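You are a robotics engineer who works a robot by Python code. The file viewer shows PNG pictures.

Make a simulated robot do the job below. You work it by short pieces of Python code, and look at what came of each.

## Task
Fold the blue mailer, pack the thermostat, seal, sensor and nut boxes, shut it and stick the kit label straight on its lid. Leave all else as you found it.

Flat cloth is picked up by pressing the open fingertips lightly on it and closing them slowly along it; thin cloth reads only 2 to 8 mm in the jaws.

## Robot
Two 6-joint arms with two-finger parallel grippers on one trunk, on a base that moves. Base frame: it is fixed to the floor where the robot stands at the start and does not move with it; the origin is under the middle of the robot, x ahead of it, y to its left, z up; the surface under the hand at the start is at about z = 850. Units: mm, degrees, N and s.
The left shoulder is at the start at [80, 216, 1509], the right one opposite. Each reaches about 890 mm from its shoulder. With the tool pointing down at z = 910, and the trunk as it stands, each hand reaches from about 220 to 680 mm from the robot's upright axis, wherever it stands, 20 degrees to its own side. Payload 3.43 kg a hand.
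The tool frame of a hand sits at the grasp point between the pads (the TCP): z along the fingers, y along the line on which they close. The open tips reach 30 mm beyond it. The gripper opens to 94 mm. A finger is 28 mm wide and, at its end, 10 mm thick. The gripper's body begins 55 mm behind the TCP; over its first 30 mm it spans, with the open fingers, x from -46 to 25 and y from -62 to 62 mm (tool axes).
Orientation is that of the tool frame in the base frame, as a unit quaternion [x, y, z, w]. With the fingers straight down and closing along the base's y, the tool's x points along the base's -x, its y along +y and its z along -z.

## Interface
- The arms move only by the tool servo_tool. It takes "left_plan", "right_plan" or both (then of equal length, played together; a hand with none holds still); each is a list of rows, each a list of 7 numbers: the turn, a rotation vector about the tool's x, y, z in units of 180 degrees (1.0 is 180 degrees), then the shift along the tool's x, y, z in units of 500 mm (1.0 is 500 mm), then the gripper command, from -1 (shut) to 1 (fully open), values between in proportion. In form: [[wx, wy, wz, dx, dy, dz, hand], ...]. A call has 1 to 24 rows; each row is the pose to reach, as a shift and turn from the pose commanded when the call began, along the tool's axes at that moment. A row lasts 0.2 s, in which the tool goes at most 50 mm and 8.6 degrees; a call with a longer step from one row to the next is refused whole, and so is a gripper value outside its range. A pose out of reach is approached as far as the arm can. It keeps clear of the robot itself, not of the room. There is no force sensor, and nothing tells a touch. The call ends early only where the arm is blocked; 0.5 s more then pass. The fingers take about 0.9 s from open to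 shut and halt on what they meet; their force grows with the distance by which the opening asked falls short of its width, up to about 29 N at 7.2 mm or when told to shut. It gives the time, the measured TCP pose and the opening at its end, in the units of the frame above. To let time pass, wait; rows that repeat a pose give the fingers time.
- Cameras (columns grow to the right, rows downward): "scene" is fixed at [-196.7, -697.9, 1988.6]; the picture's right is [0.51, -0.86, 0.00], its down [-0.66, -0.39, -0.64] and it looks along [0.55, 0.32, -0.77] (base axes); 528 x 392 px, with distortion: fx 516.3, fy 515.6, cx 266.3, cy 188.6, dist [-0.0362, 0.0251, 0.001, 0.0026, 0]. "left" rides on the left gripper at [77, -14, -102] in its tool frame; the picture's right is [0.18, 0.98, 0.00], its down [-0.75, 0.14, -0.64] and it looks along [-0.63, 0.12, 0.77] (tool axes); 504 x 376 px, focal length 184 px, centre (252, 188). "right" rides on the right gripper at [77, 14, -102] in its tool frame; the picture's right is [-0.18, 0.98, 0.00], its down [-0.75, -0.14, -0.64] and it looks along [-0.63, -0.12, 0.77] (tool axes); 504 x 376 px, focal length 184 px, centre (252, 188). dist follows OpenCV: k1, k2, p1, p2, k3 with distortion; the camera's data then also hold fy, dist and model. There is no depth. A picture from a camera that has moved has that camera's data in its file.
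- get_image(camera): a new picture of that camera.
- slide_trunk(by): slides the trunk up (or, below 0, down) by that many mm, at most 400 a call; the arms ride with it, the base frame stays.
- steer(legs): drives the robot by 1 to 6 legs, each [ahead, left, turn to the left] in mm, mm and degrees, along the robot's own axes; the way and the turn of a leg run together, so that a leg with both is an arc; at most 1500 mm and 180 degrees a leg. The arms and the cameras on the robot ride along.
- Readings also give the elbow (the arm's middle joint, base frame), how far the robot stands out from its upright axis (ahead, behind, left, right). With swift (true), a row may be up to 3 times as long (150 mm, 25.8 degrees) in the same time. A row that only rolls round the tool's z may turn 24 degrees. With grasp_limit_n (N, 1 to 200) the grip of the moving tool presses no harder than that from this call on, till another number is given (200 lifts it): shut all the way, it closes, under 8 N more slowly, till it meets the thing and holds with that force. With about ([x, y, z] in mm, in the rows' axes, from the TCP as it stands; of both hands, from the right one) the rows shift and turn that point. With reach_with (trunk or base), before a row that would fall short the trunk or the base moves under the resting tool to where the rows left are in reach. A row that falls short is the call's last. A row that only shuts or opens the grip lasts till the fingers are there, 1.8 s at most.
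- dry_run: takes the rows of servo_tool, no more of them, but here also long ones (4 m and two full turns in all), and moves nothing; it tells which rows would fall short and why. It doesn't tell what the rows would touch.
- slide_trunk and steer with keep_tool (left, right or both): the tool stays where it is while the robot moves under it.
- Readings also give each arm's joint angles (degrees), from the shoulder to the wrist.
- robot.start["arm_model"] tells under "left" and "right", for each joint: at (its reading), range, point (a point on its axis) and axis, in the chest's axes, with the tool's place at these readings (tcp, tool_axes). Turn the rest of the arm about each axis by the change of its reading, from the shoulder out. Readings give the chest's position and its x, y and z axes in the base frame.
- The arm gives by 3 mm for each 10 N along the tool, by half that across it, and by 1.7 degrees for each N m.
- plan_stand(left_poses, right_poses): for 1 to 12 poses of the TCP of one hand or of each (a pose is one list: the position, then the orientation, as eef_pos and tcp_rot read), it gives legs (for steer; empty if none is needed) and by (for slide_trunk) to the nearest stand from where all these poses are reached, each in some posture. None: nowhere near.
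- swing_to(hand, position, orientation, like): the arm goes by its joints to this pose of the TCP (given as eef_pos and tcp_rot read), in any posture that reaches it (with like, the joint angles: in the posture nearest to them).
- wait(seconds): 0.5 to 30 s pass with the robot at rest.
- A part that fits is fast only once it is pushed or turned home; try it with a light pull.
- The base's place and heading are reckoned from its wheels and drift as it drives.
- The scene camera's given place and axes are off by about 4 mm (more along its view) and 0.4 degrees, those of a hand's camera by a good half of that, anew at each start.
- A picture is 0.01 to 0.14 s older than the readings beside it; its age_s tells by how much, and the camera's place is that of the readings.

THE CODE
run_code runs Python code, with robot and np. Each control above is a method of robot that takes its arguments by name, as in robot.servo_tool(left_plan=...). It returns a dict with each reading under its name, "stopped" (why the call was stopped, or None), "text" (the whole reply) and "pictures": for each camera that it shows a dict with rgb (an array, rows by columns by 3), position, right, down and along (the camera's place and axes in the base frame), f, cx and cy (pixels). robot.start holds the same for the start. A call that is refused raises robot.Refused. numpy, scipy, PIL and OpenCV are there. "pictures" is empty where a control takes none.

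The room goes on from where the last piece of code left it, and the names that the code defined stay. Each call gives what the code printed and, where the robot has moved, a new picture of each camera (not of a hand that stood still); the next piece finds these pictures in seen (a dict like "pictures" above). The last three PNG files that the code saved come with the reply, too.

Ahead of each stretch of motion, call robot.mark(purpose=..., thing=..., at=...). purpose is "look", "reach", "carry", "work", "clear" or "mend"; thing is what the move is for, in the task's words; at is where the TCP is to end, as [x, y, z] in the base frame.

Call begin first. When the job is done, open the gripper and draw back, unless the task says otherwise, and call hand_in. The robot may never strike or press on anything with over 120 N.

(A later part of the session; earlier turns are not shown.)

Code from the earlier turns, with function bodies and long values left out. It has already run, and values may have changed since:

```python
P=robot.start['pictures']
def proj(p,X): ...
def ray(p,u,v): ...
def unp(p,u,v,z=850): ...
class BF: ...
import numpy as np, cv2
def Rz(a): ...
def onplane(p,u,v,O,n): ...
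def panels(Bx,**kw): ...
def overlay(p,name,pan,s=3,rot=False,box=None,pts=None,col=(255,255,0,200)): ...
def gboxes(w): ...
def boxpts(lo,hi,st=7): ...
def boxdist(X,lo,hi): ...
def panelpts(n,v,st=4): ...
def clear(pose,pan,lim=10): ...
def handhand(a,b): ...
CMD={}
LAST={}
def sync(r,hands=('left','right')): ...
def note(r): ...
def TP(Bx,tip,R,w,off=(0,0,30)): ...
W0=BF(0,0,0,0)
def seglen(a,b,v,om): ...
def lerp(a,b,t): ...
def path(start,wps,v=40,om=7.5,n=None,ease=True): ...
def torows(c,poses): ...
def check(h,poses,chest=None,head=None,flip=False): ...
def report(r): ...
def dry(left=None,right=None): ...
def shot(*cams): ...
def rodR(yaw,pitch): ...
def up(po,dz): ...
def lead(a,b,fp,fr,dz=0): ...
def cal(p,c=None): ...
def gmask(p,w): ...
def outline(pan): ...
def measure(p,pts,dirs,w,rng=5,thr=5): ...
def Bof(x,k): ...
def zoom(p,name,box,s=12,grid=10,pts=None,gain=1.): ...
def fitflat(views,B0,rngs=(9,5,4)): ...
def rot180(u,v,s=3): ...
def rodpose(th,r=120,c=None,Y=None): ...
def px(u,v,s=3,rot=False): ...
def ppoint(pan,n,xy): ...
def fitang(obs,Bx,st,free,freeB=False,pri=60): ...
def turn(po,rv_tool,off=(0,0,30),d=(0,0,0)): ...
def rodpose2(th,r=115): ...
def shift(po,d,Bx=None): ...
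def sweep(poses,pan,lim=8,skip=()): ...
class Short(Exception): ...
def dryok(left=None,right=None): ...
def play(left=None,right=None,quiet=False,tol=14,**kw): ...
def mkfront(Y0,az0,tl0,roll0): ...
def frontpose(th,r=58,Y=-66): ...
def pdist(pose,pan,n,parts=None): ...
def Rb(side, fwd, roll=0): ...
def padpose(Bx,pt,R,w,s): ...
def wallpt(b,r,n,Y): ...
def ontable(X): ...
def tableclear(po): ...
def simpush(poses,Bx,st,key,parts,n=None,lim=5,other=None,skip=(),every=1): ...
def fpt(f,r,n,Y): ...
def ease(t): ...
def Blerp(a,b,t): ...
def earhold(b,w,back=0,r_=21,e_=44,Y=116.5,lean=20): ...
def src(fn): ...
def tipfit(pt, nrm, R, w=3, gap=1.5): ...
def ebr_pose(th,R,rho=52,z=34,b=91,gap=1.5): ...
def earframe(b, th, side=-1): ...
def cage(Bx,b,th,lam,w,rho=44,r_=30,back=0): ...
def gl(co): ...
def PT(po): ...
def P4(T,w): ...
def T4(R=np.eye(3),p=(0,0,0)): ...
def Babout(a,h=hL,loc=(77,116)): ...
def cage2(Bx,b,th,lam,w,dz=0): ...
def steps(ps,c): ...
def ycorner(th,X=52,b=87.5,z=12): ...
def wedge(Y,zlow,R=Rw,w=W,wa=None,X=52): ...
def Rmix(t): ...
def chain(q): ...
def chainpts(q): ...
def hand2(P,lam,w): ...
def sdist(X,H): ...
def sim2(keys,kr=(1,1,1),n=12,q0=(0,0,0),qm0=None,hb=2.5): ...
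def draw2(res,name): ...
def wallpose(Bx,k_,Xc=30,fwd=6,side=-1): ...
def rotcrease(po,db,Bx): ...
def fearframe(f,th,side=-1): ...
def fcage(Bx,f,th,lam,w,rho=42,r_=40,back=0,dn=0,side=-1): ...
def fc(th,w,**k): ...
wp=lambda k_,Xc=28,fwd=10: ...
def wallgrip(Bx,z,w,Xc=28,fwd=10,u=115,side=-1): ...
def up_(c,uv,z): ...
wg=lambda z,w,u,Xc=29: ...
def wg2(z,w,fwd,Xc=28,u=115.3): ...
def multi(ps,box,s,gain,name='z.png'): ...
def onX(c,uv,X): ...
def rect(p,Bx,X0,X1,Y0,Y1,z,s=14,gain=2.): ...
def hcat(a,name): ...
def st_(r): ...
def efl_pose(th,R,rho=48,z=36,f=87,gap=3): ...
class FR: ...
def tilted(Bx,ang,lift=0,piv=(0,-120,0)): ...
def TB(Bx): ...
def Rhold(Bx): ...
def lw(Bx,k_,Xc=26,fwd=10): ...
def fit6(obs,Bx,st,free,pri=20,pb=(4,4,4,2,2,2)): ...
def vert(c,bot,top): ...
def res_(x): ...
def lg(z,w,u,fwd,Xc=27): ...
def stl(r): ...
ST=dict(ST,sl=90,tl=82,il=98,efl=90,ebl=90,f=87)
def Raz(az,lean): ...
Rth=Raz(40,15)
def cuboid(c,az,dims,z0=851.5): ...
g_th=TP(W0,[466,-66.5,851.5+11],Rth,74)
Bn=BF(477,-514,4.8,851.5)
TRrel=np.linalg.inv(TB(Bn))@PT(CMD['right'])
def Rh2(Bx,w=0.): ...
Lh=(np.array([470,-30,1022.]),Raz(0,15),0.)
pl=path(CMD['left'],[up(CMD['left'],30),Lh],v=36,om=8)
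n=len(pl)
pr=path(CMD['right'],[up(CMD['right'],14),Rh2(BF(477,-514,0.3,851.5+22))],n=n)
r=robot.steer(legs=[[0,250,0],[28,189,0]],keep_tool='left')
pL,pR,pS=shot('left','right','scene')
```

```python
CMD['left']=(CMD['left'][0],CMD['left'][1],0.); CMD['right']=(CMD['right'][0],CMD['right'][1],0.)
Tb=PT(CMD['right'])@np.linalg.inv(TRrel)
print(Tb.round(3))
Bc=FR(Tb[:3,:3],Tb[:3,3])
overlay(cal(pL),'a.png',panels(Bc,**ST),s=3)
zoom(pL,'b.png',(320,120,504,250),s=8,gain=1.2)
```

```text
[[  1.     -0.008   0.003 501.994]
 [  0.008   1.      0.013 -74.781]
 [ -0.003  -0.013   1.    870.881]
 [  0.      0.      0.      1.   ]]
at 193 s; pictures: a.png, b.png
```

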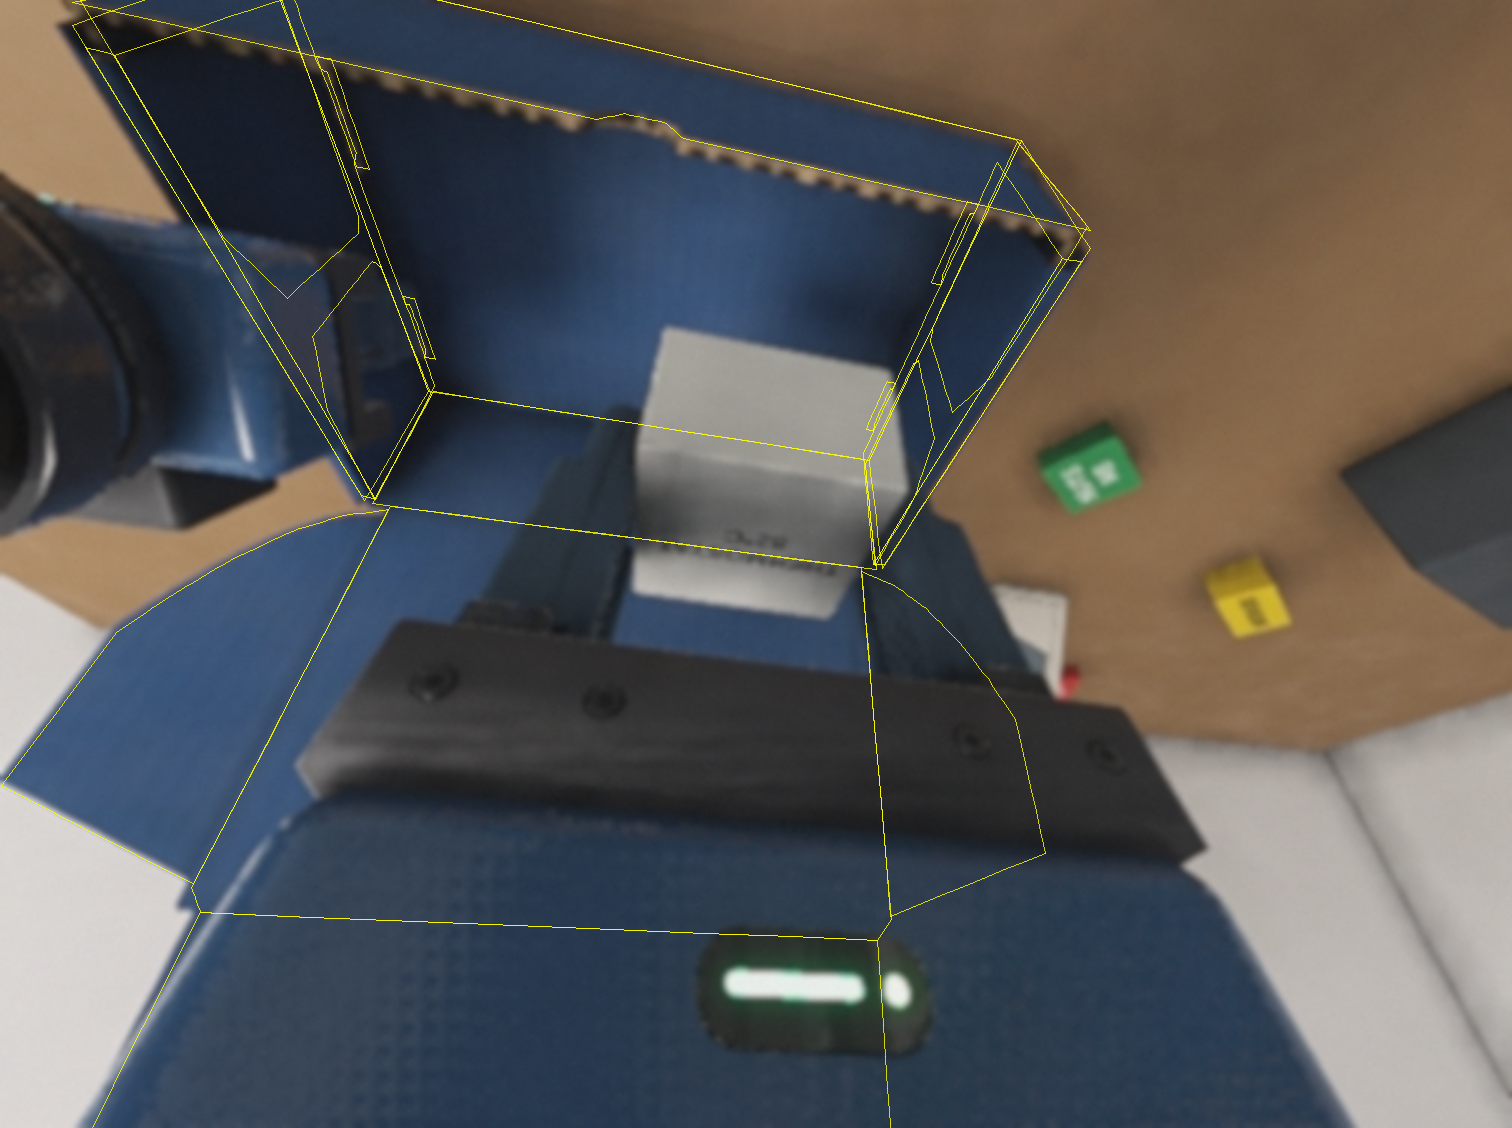

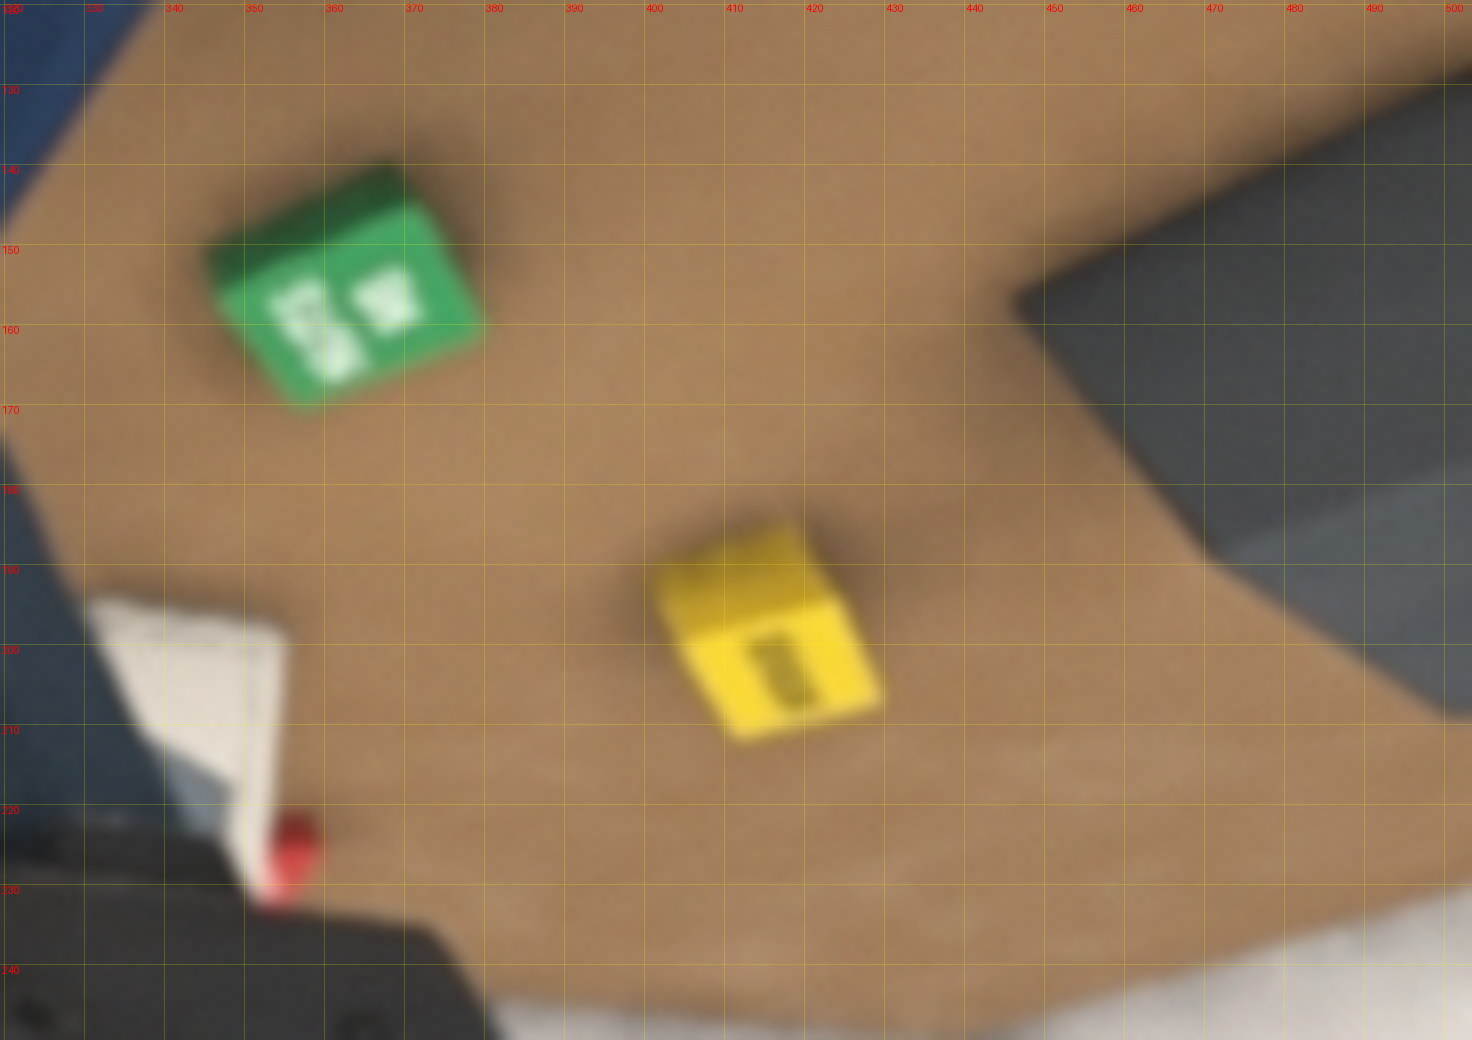

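```python
from scipy.optimize import least_squares
c=cal(pL)
def fitcub(obs,x0,fix={}):
    # obs: list of (cam,(sx,sy,sz),(u,v)); x=(cx,cy,az,a,b,h)
    def f(x):
        o=[]
        for cam,s,uv in obs:
            X=np.array([x[0],x[1],851.5])+Rz(x[2])@np.array([s[0]*x[3]/2,s[1]*x[4]/2,s[2]*x[5]])
            o+=list(np.ravel(proj(cam,X[None]))-np.array(uv))
        for k,v in fix.items(): o.append((x[k]-v)*3)
        return np.array(o)
    s=least_squares(f,x0); print(np.round(s.x,1),'res',np.round(s.fun,1)); return s.x
o=lambda u,v:(u-.5,v-.5)
nut=fitcub([(c,(-1,-1,1),o(346.5,156.3)),(c,(-1,1,1),o(371.3,144.3)),(c,(1,1,1),o(381,161)),(c,(1,-1,1),o(357.3,171.3)),(c,(-1,-1,0),o(344.7,150)),(c,(-1,1,0),o(368,138.8))],[565,175,50,45,35,22])
sen=fitcub([(c,(-1,-1,1),o(404,199.5)),(c,(-1,1,1),o(424,193.8)),(c,(1,1,1),o(430,207.5)),(c,(1,-1,1),o(411.3,212.5)),(c,(-1,-1,0),o(400.5,190)),(c,(-1,1,0),o(419,184.5))],[660,375,50,70,30,30])
print('card corner',unp(c,*o(355.7,198),851.5),'card bottom',unp(c,*o(331,194),851.5))
print('seal bottom',unp(c,*o(359,221),851.5),unp(c,*o(354,221),851.5),'top',unp(c,*o(359.5,226),851.5+20))
print('disp corner',unp(c,*o(445.7,157),851.5),unp(c,*o(503,127.5),851.5))
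print(vert(c,o(445.7,157),o(470.5,189.5)))
zoom(P['scene'],'b.png',(100,55,175,120),s=18,gain=1.2)
```

```text
[565.  175.9  54.8  51.9  39.3  14.8] res [-0.  -0.1 -0.1  0.2 -0.1  0.3  0.3 -0.4 -0.3  0.3  0.3 -0.3]
[656.4 375.   54.8  77.9  34.7  23.8] res [ 0.4 -0.2  0.3 -0.1 -0.2  0.2  0.3 -0.3 -0.6  0.4 -0.1 -0. ]
card corner [700.64916957 259.82027213 851.5       ] card bottom [699.24556848 193.65741172 851.5       ]
seal bottom [811.39735824 348.26419203 851.5       ] [815.32304471 334.51510109 851.5       ] top [804.82552724 338.78403185 871.5       ]
disp corner [540.80861782 325.50178408 851.5       ] [472.47888469 344.24134456 851.5       ]
(array([541.1508087 , 326.24781725, 851.        ]), array([541.54680508, 326.06567572, 922.1013062 ]))
at 193 s; pictures: b.png
```

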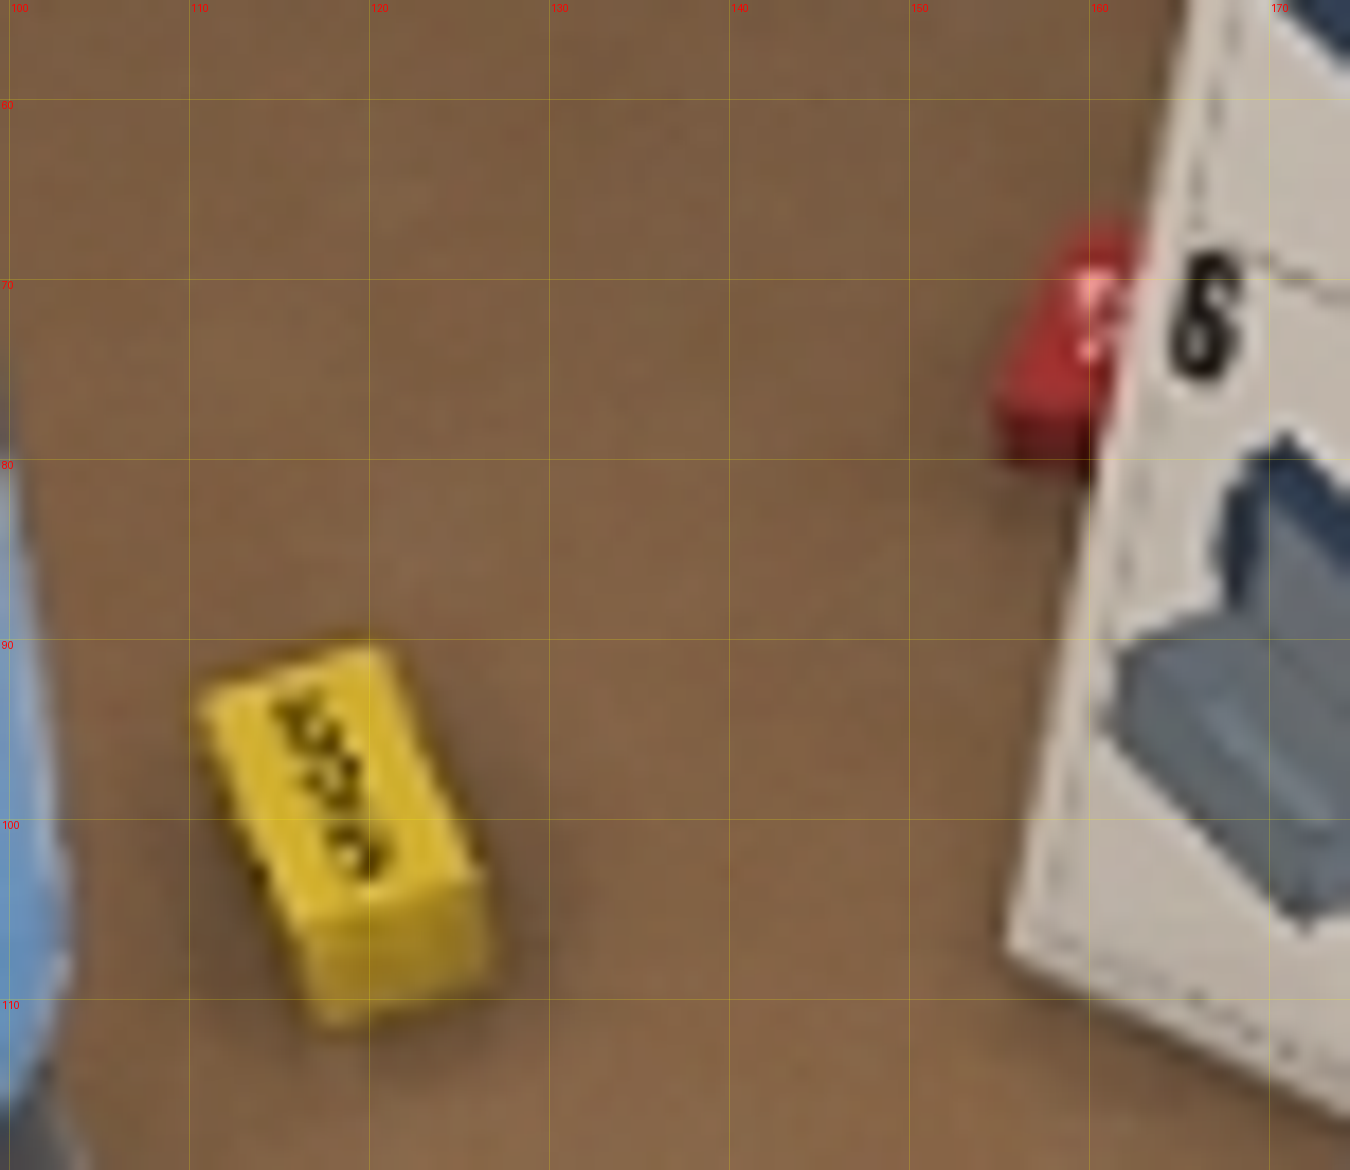

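```python
S0=P['scene']
print('sensor scene', [np.round(unp(S0,*o(*q),851.5+24)) for q in [(110,92.8),(120.7,89.7),(126.3,103.3),(116,106)]])
print('seal top', [np.round(unp(S0,*o(*q),851.5+18)) for q in [(154.3,77),(160,66.2),(160.5,78.3)]],'bot',np.round(unp(S0,*o(154.8,80.3),851.5)))
print('card corner',np.round(unp(S0,*o(155.3,107.7),851.5)))
# card top left: on the plane y = corner y
o_,d_=ray(S0,*o(524/3,46/3)) if len(ray(S0,1,1))==2 else (np.array(S0['position']),ray(S0,*o(524/3,46/3)))
for yy in (255,260,265): print(np.round(o_+d_*(yy-o_[1])/d_[1]))
```

```text
sensor scene [array([692., 436., 876.]), array([722., 415., 876.]), array([679., 353., 876.]), array([651., 373., 876.])]
seal top [array([838., 365., 870.]), array([897., 386., 870.]), array([844., 342., 870.])] bot [841. 369. 852.]
card corner [729. 278. 852.]
[ 866.  255. 1128.]
[ 872.  260. 1123.]
[ 877.  265. 1119.]
at 193 s; pictures: none, as the robot has not moved
```

```python
B=BF(504,-75,0.4,851.5)
Rdn=Rh2(BF(502,-74.8,0.4,851.5))
print(Rdn[0],CMD['right'][0])
Lp=(np.array([532,-25,895.]),Raz(0.4,15),0.)
Lmid=(np.array([524,-26,975.]),Raz(0.4,15),0.)
pl=path(CMD['left'],[Lmid,up(Lp,30),Lp],v=34)
pr=path(CMD['right'],[Rdn],n=3)+[Rdn]+[(Rdn[0],Rdn[1],32.)]*(len(pl)-4)
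pan=panels(B,**ST)
plw=[(p,R,60.) for p,R,w in pl]
print(len(pl),sweep(plw,pan,lim=20))
print([handhand(a,b) for a,b in zip(plw,pr)])
check('left',pl)
Rpark=(np.array([480,-320,1120.]),Rb(0,29,0),40.)
Ro=(Rdn[0],Rdn[1],32.)
pr2=path(Ro,[(Rdn[0]+[-22,0,85],Rdn[1],32.),(Rdn[0]+[-32,-50,150],Rdn[1],32.),Rpark],v=45)
print(len(pr2),sweep(pr2,pan,lim=20)); check('right',pr2)
print(tableclear(up(Rpark,-210)))
```

```text
[ 509.58268022 -190.02132164  895.2       ] [ 509.8 -189.4  916.1]
6 {'g+/tl': (16.1, 4), 'g+/il': (16.1, 4), 'g+/ebl': (19.5, 4), 'body/lid': (19.4, 5), 'body/dl': (19.4, 5), 'f+/base': (8.5, 5), 'f-/base': (8.5, 5), 'body/sl': (14.3, 5), 'body/tl': (11.9, 5), 'body/il': (11.9, 5)}
[(35.8, 'body/body2'), (35.3, 'body/body2'), (37.2, 'body2/body2'), (36.4, 'body2/body2'), (36.6, 'body2/body2'), (36.5, 'body2/body2')]
left 6 rows; d max 519 min margin 13.8 q min [ -28.   -5.   94.   -7. -101.   23.] max [-23.  -1. 120.  -6. -79.  25.] step 6.0
8 {'f+/efr': (15.9, 0), 'f-/efr': (13.7, 0), 'g+/efr': (15.9, 0), 'g-/efr': (13.6, 0), 'f+/ebr': (15.5, 0), 'f-/ebr': (13.8, 0), 'g+/ebr': (16.2, 0), 'g-/ebr': (14.5, 0), 'f+/sr': (18.0, 0), 'f-/sr': (11.2, 0), 'g+/sr': (18.1, 0), 'g-/sr': (11.1, 0), 'f+/tr': (12.3, 1), 'f-/tr': (11.2, 1), 'g+/tr': (12.2, 0), 'g-/tr': (11.1, 0), 'f+/ir': (12.1, 0), 'f-/ir': (17.1, 0), 'g+/ir': (12.2, 0), 'g-/ir': (17.0, 0)}
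right 8 rows; d max 471 min margin 2.9 q min [ -29.  -16.  106.  -14. -103.    0.] max [  0. -12. 144.  -0. -68.  31.] step 8.0
26.0
at 193 s; pictures: none, as the robot has not moved
```

```python
robot.mark(purpose='carry',thing='thermostat box',at=[532,-25,895])
r=play(left=pl,right=pr)
pL,pR=shot('left','right')
overlay(cal(pL),'a.png',panels(B,**ST),s=3)
```

```text
left tcp [532.  -25.5 894.8] err [ 0.  -0.5 -0.2] rot err [ 0.1  0.1 -0.3] w 59.6 q [-23.  -1.  94.  -6. -80.  23.]
right tcp [ 510.2 -191.2  895.3] err [ 0.6 -1.2  0.1] rot err [-0.1 -0.1  0.2] w 32.1 q [-27. -11. 101. -14. -64.  30.]
t 194.5 chest [75.2, -105.2, 1474.5] stopped None
at 195 s; pictures: scene, right, left, a.png
```

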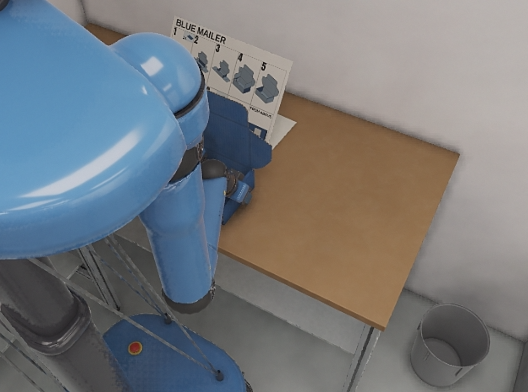

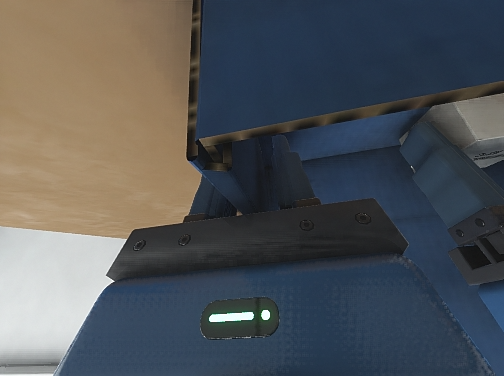

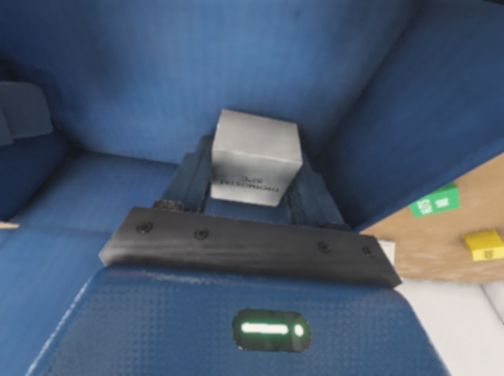

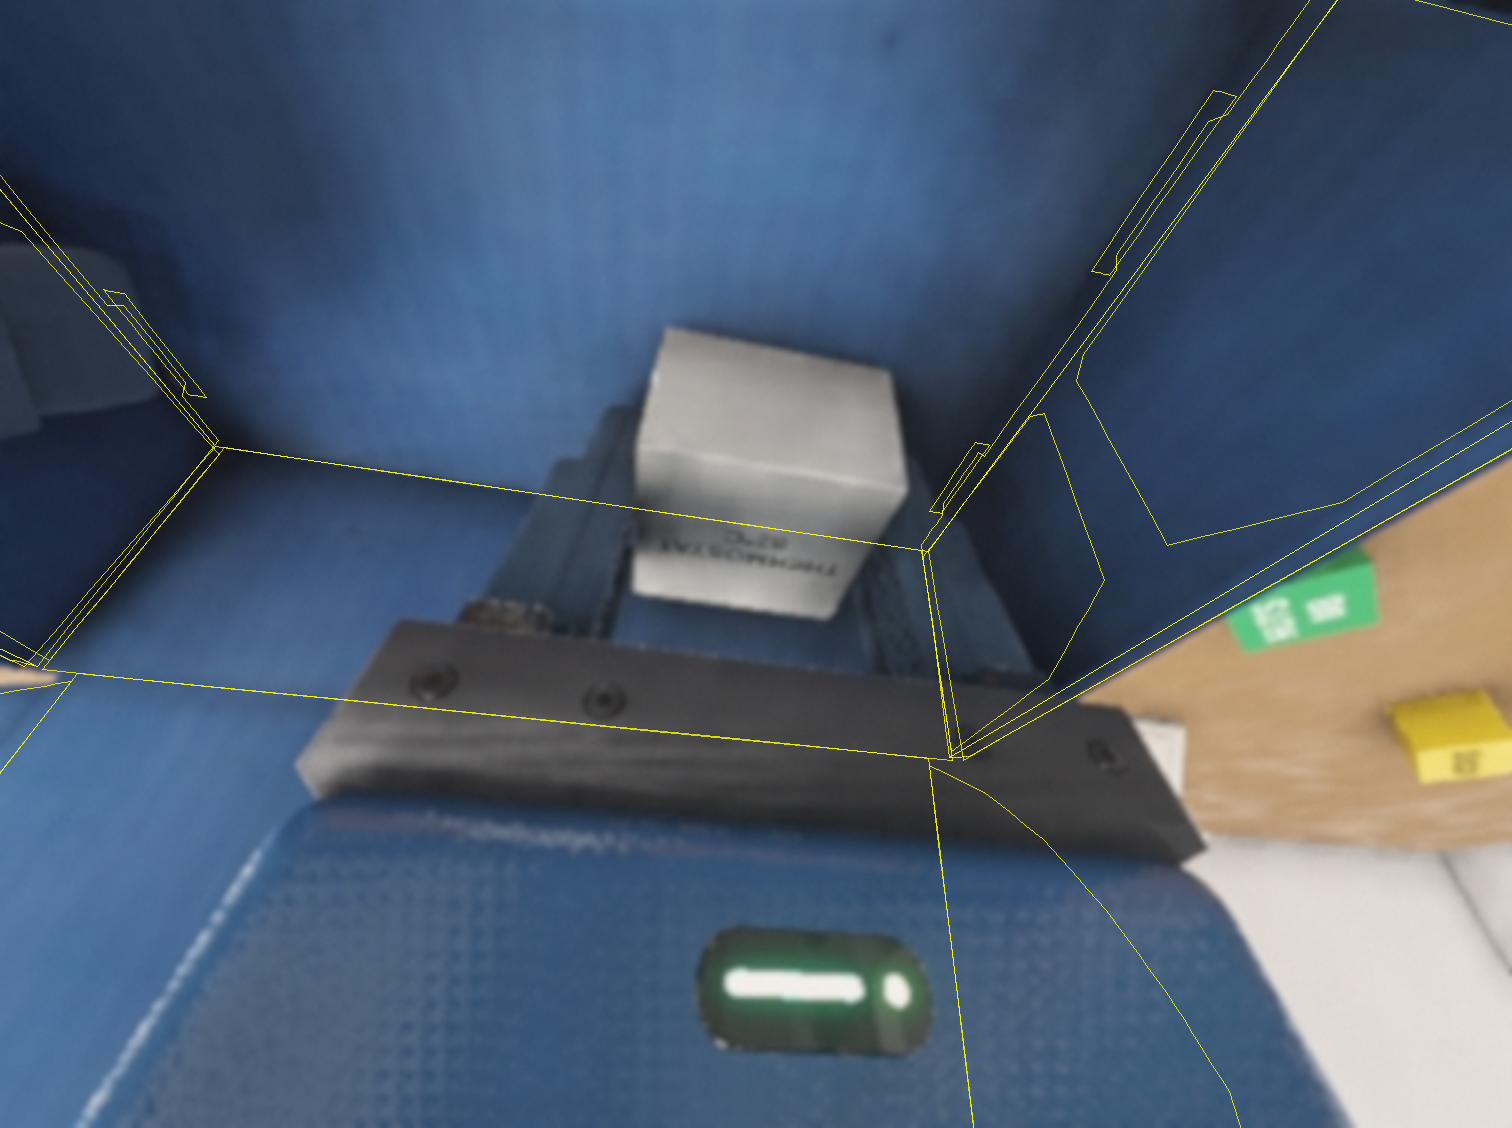

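```python
sync(LAST); CMD['left']=(CMD['left'][0],CMD['left'][1],60.); CMD['right']=(CMD['right'][0],CMD['right'][1],32.)
L0=CMD['left']; Lo=(L0[0],L0[1],74.)
Lview=(np.array([705,335,1075.]),Raz(20,30),84.)
pl=[Lo]+path(Lo,[(L0[0]+[-10,0,60],L0[1],74.),(np.array([492,-10,1005.]),Raz(2,18),74.),(np.array([490,90,1040.]),Raz(6,22),78.),(np.array([540,220,1062.]),Raz(14,27),82.),Lview],v=47)
Rpark=(np.array([520,-335,1120.]),Rb(0,29,0),40.)
Ro=CMD['right']
pr=path(Ro,[(Ro[0]+[-22,0,85],Ro[1],32.),(Ro[0]+[-28,-50,150],Ro[1],32.),(np.array([495,-300,1095.]),Ro[1],36.),Rpark],v=42)
print(len(pl),len(pr),sweep(pl,pan,lim=25)); print(sweep(pr,pan,lim=11))
check('left',pl); check('right',pr)
print(min(handhand(a,b) for a,b in zip(pl,pr)))
# real gripper outline from the camera
c=cal(pL); tp,tR=pL['tool']
def ontool(u,v,x):
    d=ray(c,u,v); o_=np.array(c['position'])
    if isinstance(d,tuple): o_,d=d
    o2=tR.T@(o_-tp); d2=tR.T@d; return (o2+d2*(x-o2[0])/d2[0]).round(1)
for uv in [(133,207),(373,236),(100,255),(402,282),(107,266),(392,289),(50,345),(445,365)]:
    print(uv,ontool(*uv,25),ontool(*uv,33))
```

```text
15 9 {'f+/base': (8.4, 0), 'f-/base': (8.3, 0), 'cam/f': (24.4, 0), 'g+/efl': (21.0, 0), 'body/efl': (24.6, 0), 'f+/ebl': (18.4, 0), 'g+/ebl': (12.9, 0), 'body/lid': (19.1, 0), 'body2/lid': (23.6, 0), 'body/dl': (19.1, 0), 'body2/dl': (23.5, 0), 'f+/sl': (19.0, 2), 'g+/sl': (15.4, 0), 'body/sl': (14.4, 0), 'g+/tl': (9.5, 0), 'body/tl': (11.9, 0), 'f+/il': (13.1, 2), 'g+/il': (9.5, 0), 'body/il': (11.9, 0), 'f+/tl': (13.1, 2)}
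{'f+/ir': (11.0, 0)}
left 15 rows; d max 541 min margin 17.5 q min [-24. -11.  88.  -8. -97.  -3.] max [ 22.  25. 130.   1. -79.  24.] step 10.0
right 9 rows; d max 472 min margin 8.7 q min [ -28.  -16.  105.  -14. -104.   -2.] max [  4.  -5. 138.   2. -68.  30.] step 8.0
(37.3, 'body2/body2')
(133, 207) [ 25.  -47.8 -60.6] [ 33.  -43.  -67.3]
(373, 236) [ 25.   42.8 -60.6] [ 33.   33.7 -67.3]
(100, 255) [ 25.  -47.9 -78.2] [ 33.  -43.2 -82.2]
(402, 282) [ 25.   43.4 -78.4] [ 33.   34.2 -82.4]
(107, 266) [ 25.  -44.7 -80.9] [ 33.  -40.4 -84.5]
(392, 289) [ 25.   38.1 -80.9] [ 33.   29.6 -84.5]
(50, 345) [ 25.  -46.1 -96.7] [ 33.  -41.6 -97.8]
(445, 365) [ 25.   41.3 -98.1] [ 33.   32.4 -99.1]
at 195 s; pictures: none, as the robot has not moved
```

```python
robot.mark(purpose='clear',thing='thermostat box',at=[492,-10,1005])
r=play(left=[Lo],quiet=True)
robot.mark(purpose='reach',thing='seal box',at=[834,329,875])
r=play(left=pl[1:],right=pr)
pL,pR=shot('left','right')
zoom(pL,'a.png',(130,110,330,240),s=7,gain=1.2)
overlay(cal(pR),'b.png',panels(B,**ST),s=3)
```

```text
left tcp [ 704.3  336.5 1077.1] err [-0.7  1.5  2.1] rot err [-0.1 -0.   0.3] w 89.7 q [ 22.  25.  88.   1. -84.  -2.]
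right tcp [ 520.9 -333.9 1118.4] err [ 0.9  1.1 -1.6] rot err [ 0.1 -0.1  0. ] w 40.0 q [   4.   -5.  138.    2. -104.   -2.]
t 199.5 chest [77.2, -105.0, 1475.6] stopped None
at 199 s; pictures: scene, right, left, a.png, b.png
```

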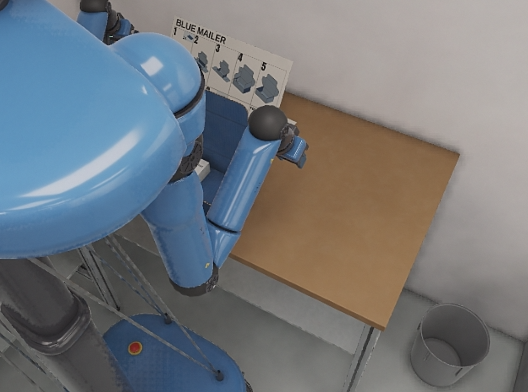

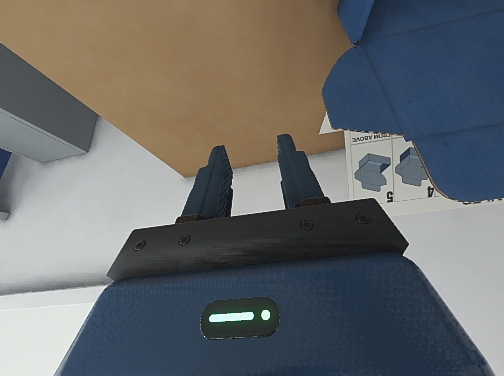

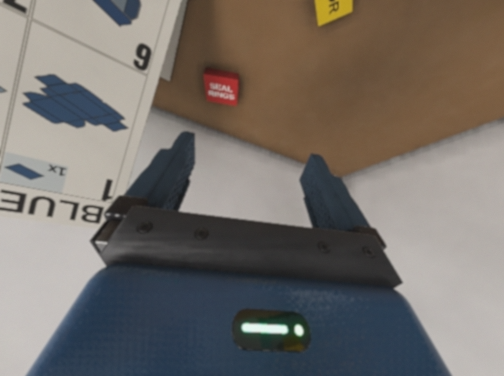

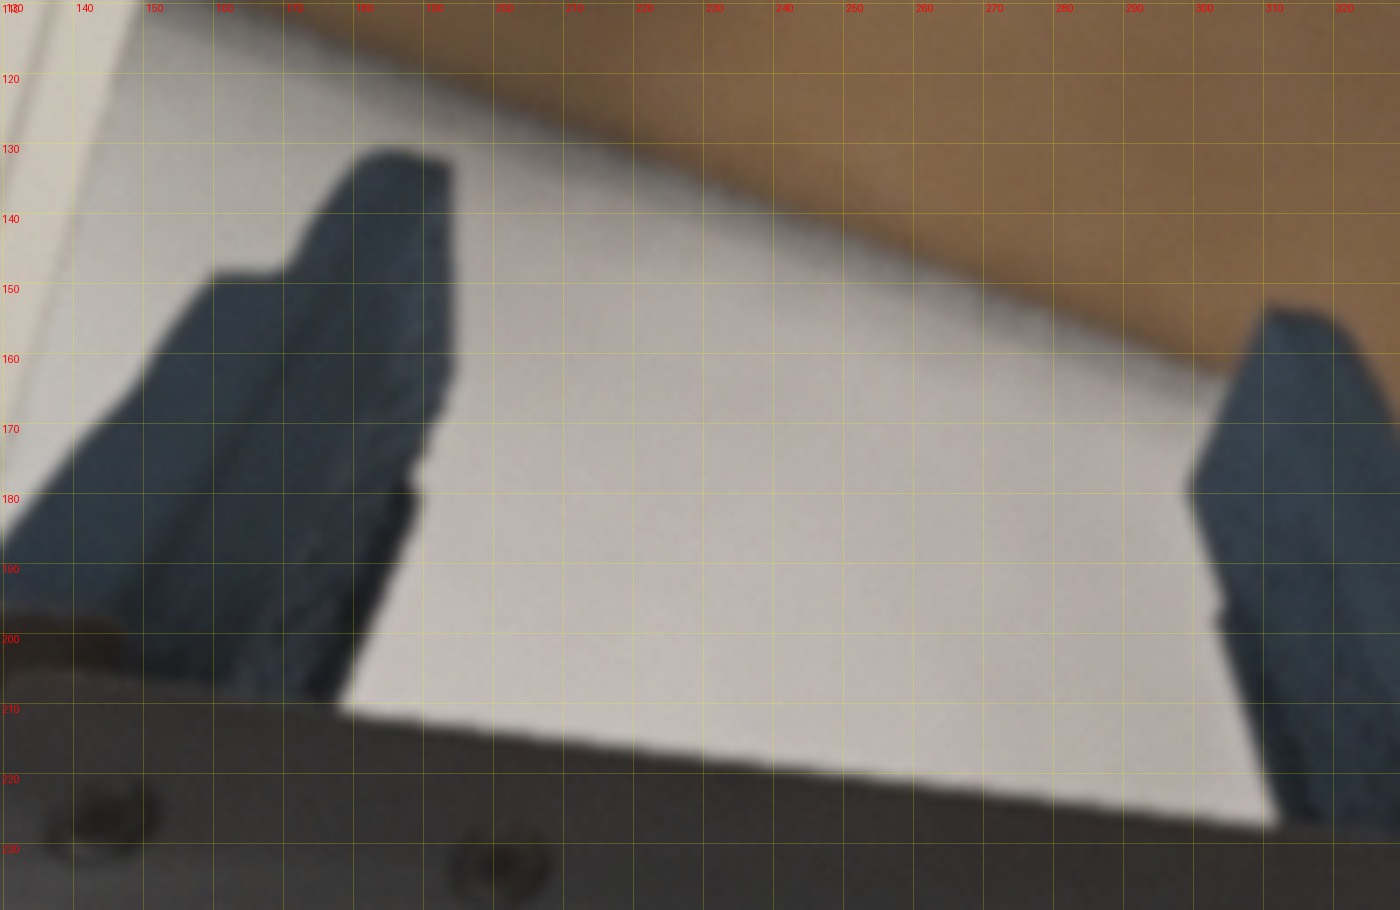

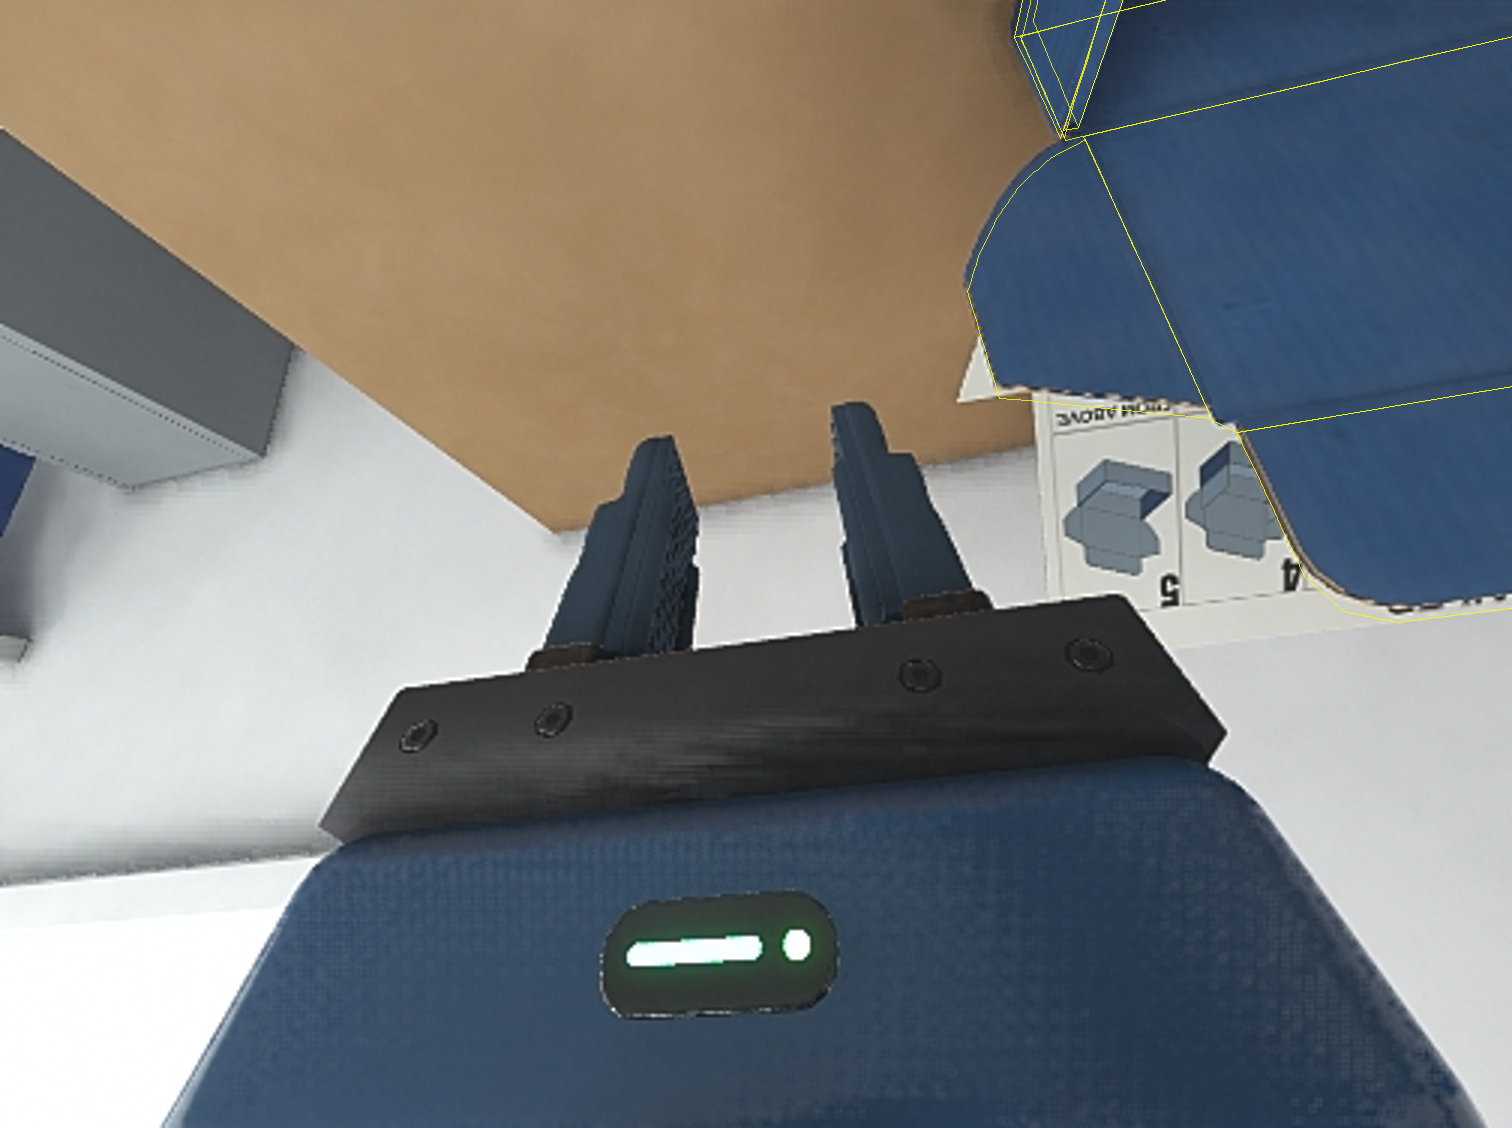

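```python
zoom(pL,'a.png',(140,0,260,120),s=10,gain=1.2)
zoom(pL,'b.png',(80,100,200,240),s=8,gain=1.2)
```

```text
at 199 s; pictures: a.png, b.png
```

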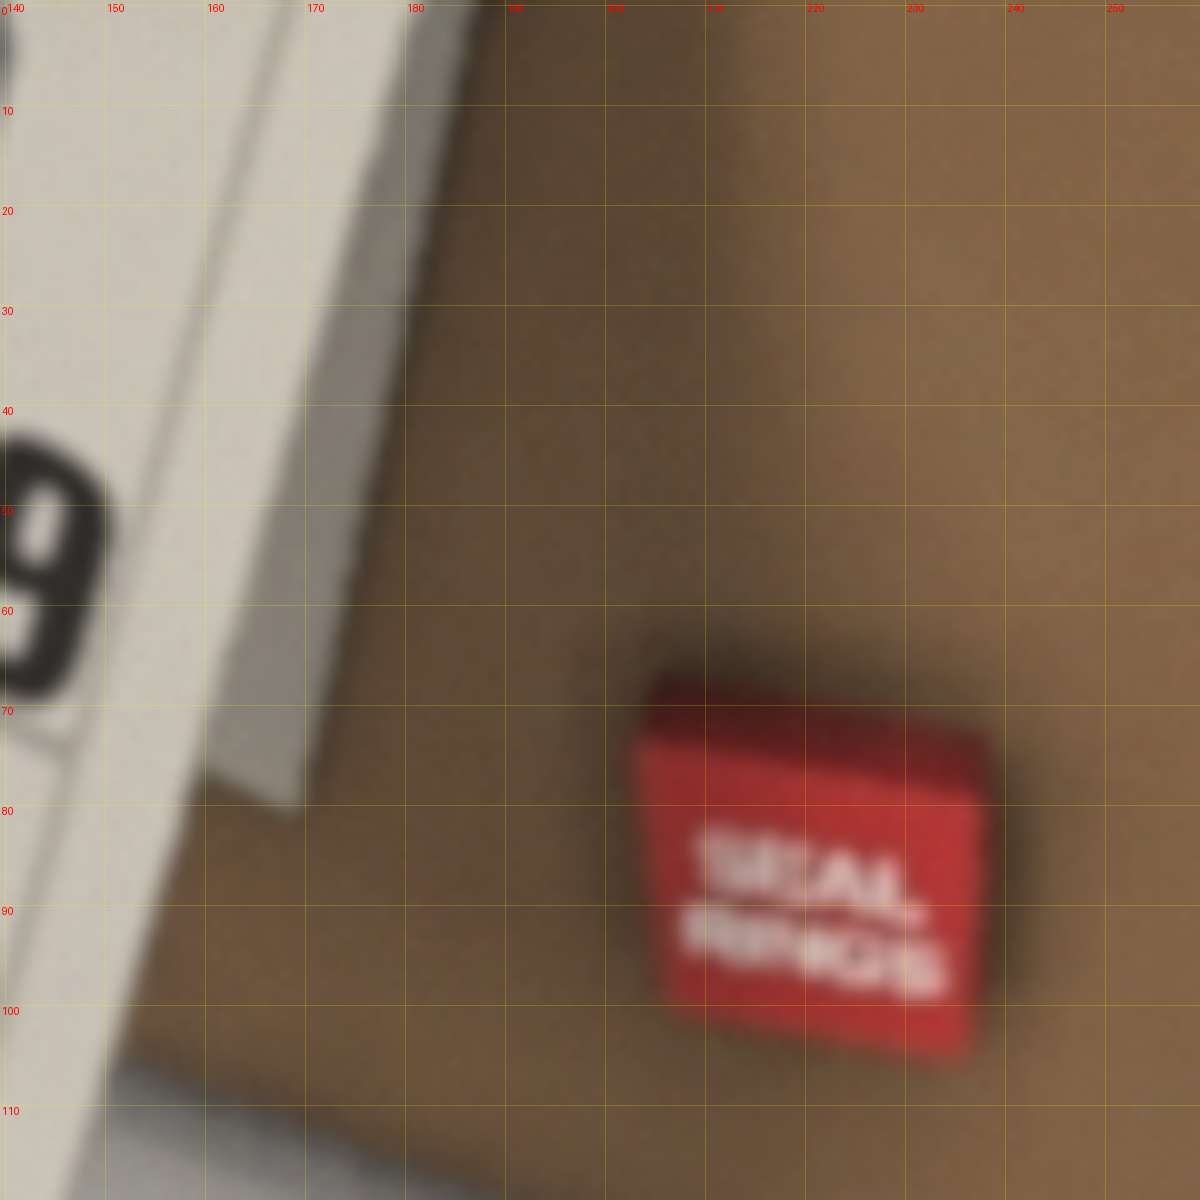

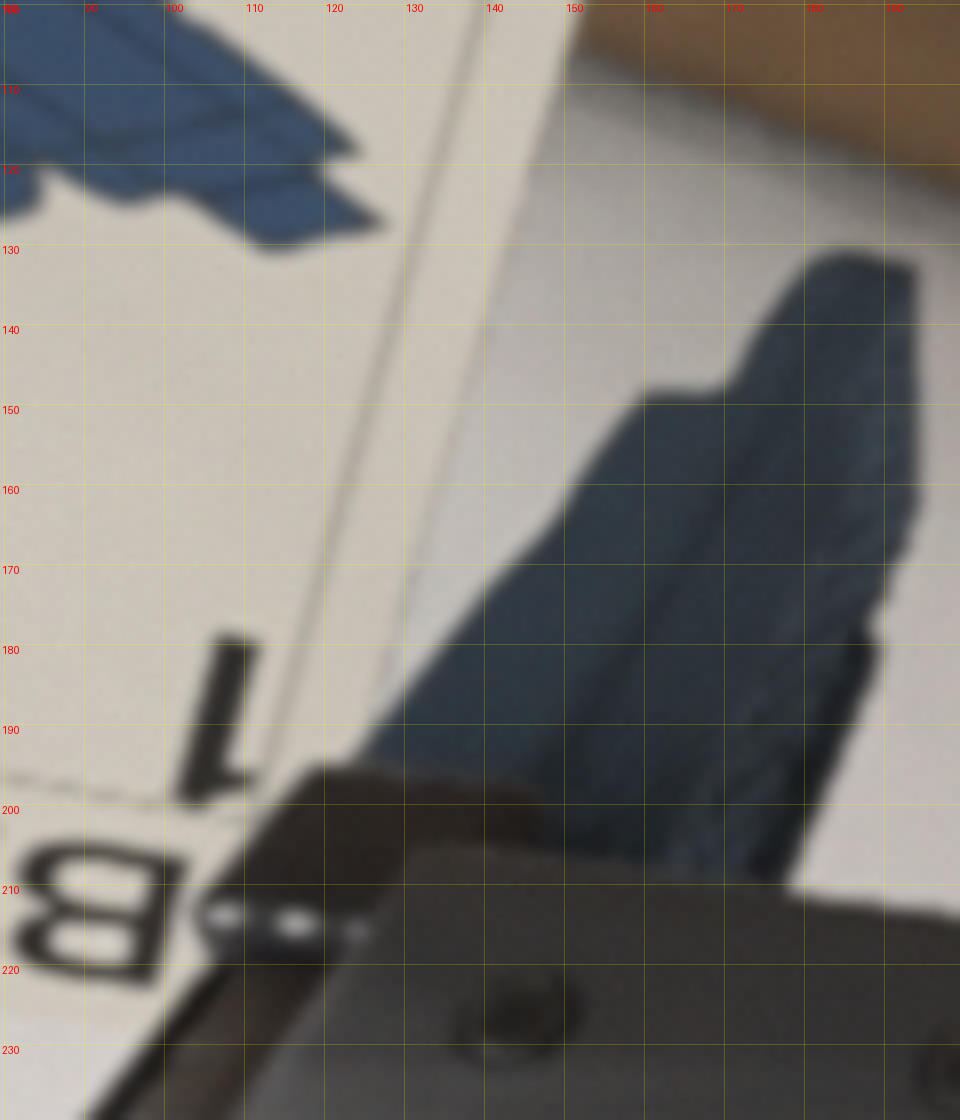

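```python
c=cal(pL)
seal=fitcub([(c,(-1,-1,1),o(203,73.7)),(c,(-1,1,1),o(238.7,79.8)),(c,(1,1,1),o(236.5,106.3)),(c,(1,-1,1),o(206.5,101)),(c,(-1,-1,0),o(204.7,66.5)),(c,(-1,1,0),o(239,72.8))],[840,330,20,60,60,15])
print('prop corner',unp(c,*o(169.8,81.8),851.5),unp(c,*o(187.5,0),851.5))
def rayod(c,u,v):
    d=ray(c,u,v); 
    return d if isinstance(d,tuple) else (np.array(c['position']),d)
for uv in [(181,0),(150,107),(128,180),(85,226)]:
    o_,d_=rayod(c,*o(*uv)); print(uv,[np.round(o_+d_*(yy-o_[1])/d_[1]) for yy in (254,258,262)])
```

```text
[845.2 331.8  22.5  55.7  55.6  15.6] res [-0.1 -0.2 -0.5  0.2  0.1 -0.1  0.1  0.1  0.  -0.1  0.4  0.1]
prop corner [894.11198094 250.33012305 851.5       ] [760.13685929 254.43381748 851.5       ]
(181, 0) [array([732., 254., 905.]), array([712., 258., 939.]), array([691., 262., 973.])]
(150, 107) [array([ 771.,  254., 1005.]), array([ 745.,  258., 1023.]), array([ 718.,  262., 1042.])]
(128, 180) [array([ 793.,  254., 1073.]), array([ 763.,  258., 1081.]), array([ 733.,  262., 1090.])]
(85, 226) [array([ 717.,  254., 1121.]), array([ 698.,  258., 1122.]), array([ 680.,  262., 1123.])]
at 199 s; pictures: none, as the robot has not moved
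```

```python
def gb2(w):
    g=gboxes(w); h=w/2
    g['body']=([-46,-47,-85],[25,47,-55]); g['sl']=([-16,-h-16,-85],[16,h+16,-55]); g['body2']=([-50,-48,-135],[30,48,-85]); return g
zz=np.arange(851.5,1125,4.)
CARD=np.array([[700+.5*(z-851.5)+dx,256-0.017*(z-851.5)-dy,z] for z in zz for dy in np.arange(0,80,5.) for dx in (-3,3)])
def cardclear(po):
    X=(CARD-po[0])@po[1]
    return min((round(float(boxdist(X,lo,hi).min()),1),g) for g,(lo,hi) in gb2(po[2]).items())
for az in (22.5,17,15,12):
    for lean in (22,26):
        R_=Raz(az,lean); g=TP(W0,np.array([845.2,331.8,851.5+9])+Rz(az)@[5,4,0],R_,80)
        print(az,lean,g[0].round(),min(cardclear(up(g,d)) for d in range(0,230,10)),end=' ')
        check('left',[g],chest=[77,-105,1285])
```

```text
22.5 22 [838. 333. 888.] (-3.3, 'cam') left 1 rows; d max 674 min margin 30.4 q min [ 17.  57.  32.  -2. -67.   5.] max [ 17.  57.  32.  -2. -67.   5.] step 0
22.5 26 [836. 332. 887.] (-4.9, 'cam') left 1 rows; d max 662 min margin 39.9 q min [ 17.  52.  42.  -2. -68.   6.] max [ 17.  52.  42.  -2. -68.   6.] step 0
17 22 [838. 334. 888.] (8.1, 'cam') left 1 rows; d max 674 min margin 30.3 q min [ 18.  57.  32.   0. -67.  -1.] max [ 18.  57.  32.   0. -67.  -1.] step 0
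17 26 [836. 333. 887.] (6.5, 'cam') left 1 rows; d max 662 min margin 39.8 q min [ 18.  52.  42.   1. -67.  -1.] max [ 18.  52.  42.   1. -67.  -1.] step 0
15 22 [838. 334. 888.] (12.2, 'wrist') left 1 rows; d max 674 min margin 30.0 q min [ 18.  57.  32.   1. -67.  -4.] max [ 18.  57.  32.   1. -67.  -4.] step 0
15 26 [836. 334. 887.] (11.1, 'cam') left 1 rows; d max 662 min margin 39.7 q min [ 18.  52.  42.   2. -67.  -4.] max [ 18.  52.  42.   2. -67.  -4.] step 0
12 22 [838. 334. 888.] (17.2, 'wrist') left 1 rows; d max 675 min margin 29.5 q min [ 18.  57.  31.   3. -67.  -7.] max [ 18.  57.  31.   3. -67.  -7.] step 0
12 26 [836. 334. 887.] (15.9, 'sl') left 1 rows; d max 663 min margin 39.2 q min [ 19.  52.  41.   3. -67.  -8.] max [ 19.  52.  41.   3. -67.  -8.] step 0
at 199 s; pictures: none, as the robot has not moved
```

```python
Rse=Raz(14,25)
g_se=TP(W0,np.array([845.2,331.8,851.5+9])+Rz(14)@[5,3,0],Rse,84)
sync(LAST,['left']); CMD['left']=(CMD['left'][0],CMD['left'][1],84.)
hov=up(g_se,190+26); hov=(hov[0]+[-4,3,0],hov[1],84.)
pl=path(CMD['left'],[hov],v=45)
print(min(cardclear(p) for p in pl)); check('left',pl)
robot.mark(purpose='reach',thing='seal box',at=[float(x) for x in g_se[0].round()])
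r=play(left=pl)
r=robot.slide_trunk(by=-190); note(r); sync(r); report(r)
pL=shot('left')
overlay(cal(pL),'a.png',cuboid(seal[:2],seal[2],seal[3:]),s=3,pts=CARD[::34])
```

```text
(23.6, 'g-')
left 4 rows; d max 655 min margin 32.1 q min [ 19.  29.  46.   1. -83.  -5.] max [ 22.  52.  83.   2. -73.  -3.] step 16.0
left tcp [ 832.5  336.  1105.2] err [-0.5  0.1  1.5] rot err [-0.1 -0.  -0.1] w 84.4 q [ 19.  52.  46.   2. -73.  -5.]
right tcp [ 520.5 -334.  1118.5] err [ 0.5  1.  -1.5] rot err [ 0.1 -0.1  0. ] w 40.0 q [   4.   -5.  138.    2. -104.   -2.]
t 200.8 chest [76.7, -105.2, 1475.6] stopped None
left tcp [834.  337.1 912.7] err [0. 0. 0.] rot err [0. 0. 0.] w 84.4 q [ 19.  52.  46.   2. -73.  -5.]
right tcp [ 520.2 -335.   930. ] err [0. 0. 0.] rot err [0. 0. 0.] w 40.0 q [   4.   -5.  137.    2. -103.   -2.]
t 203.6 chest [75.3, -105.5, 1286.1] stopped None
at 204 s; pictures: scene, right, left, a.png
```

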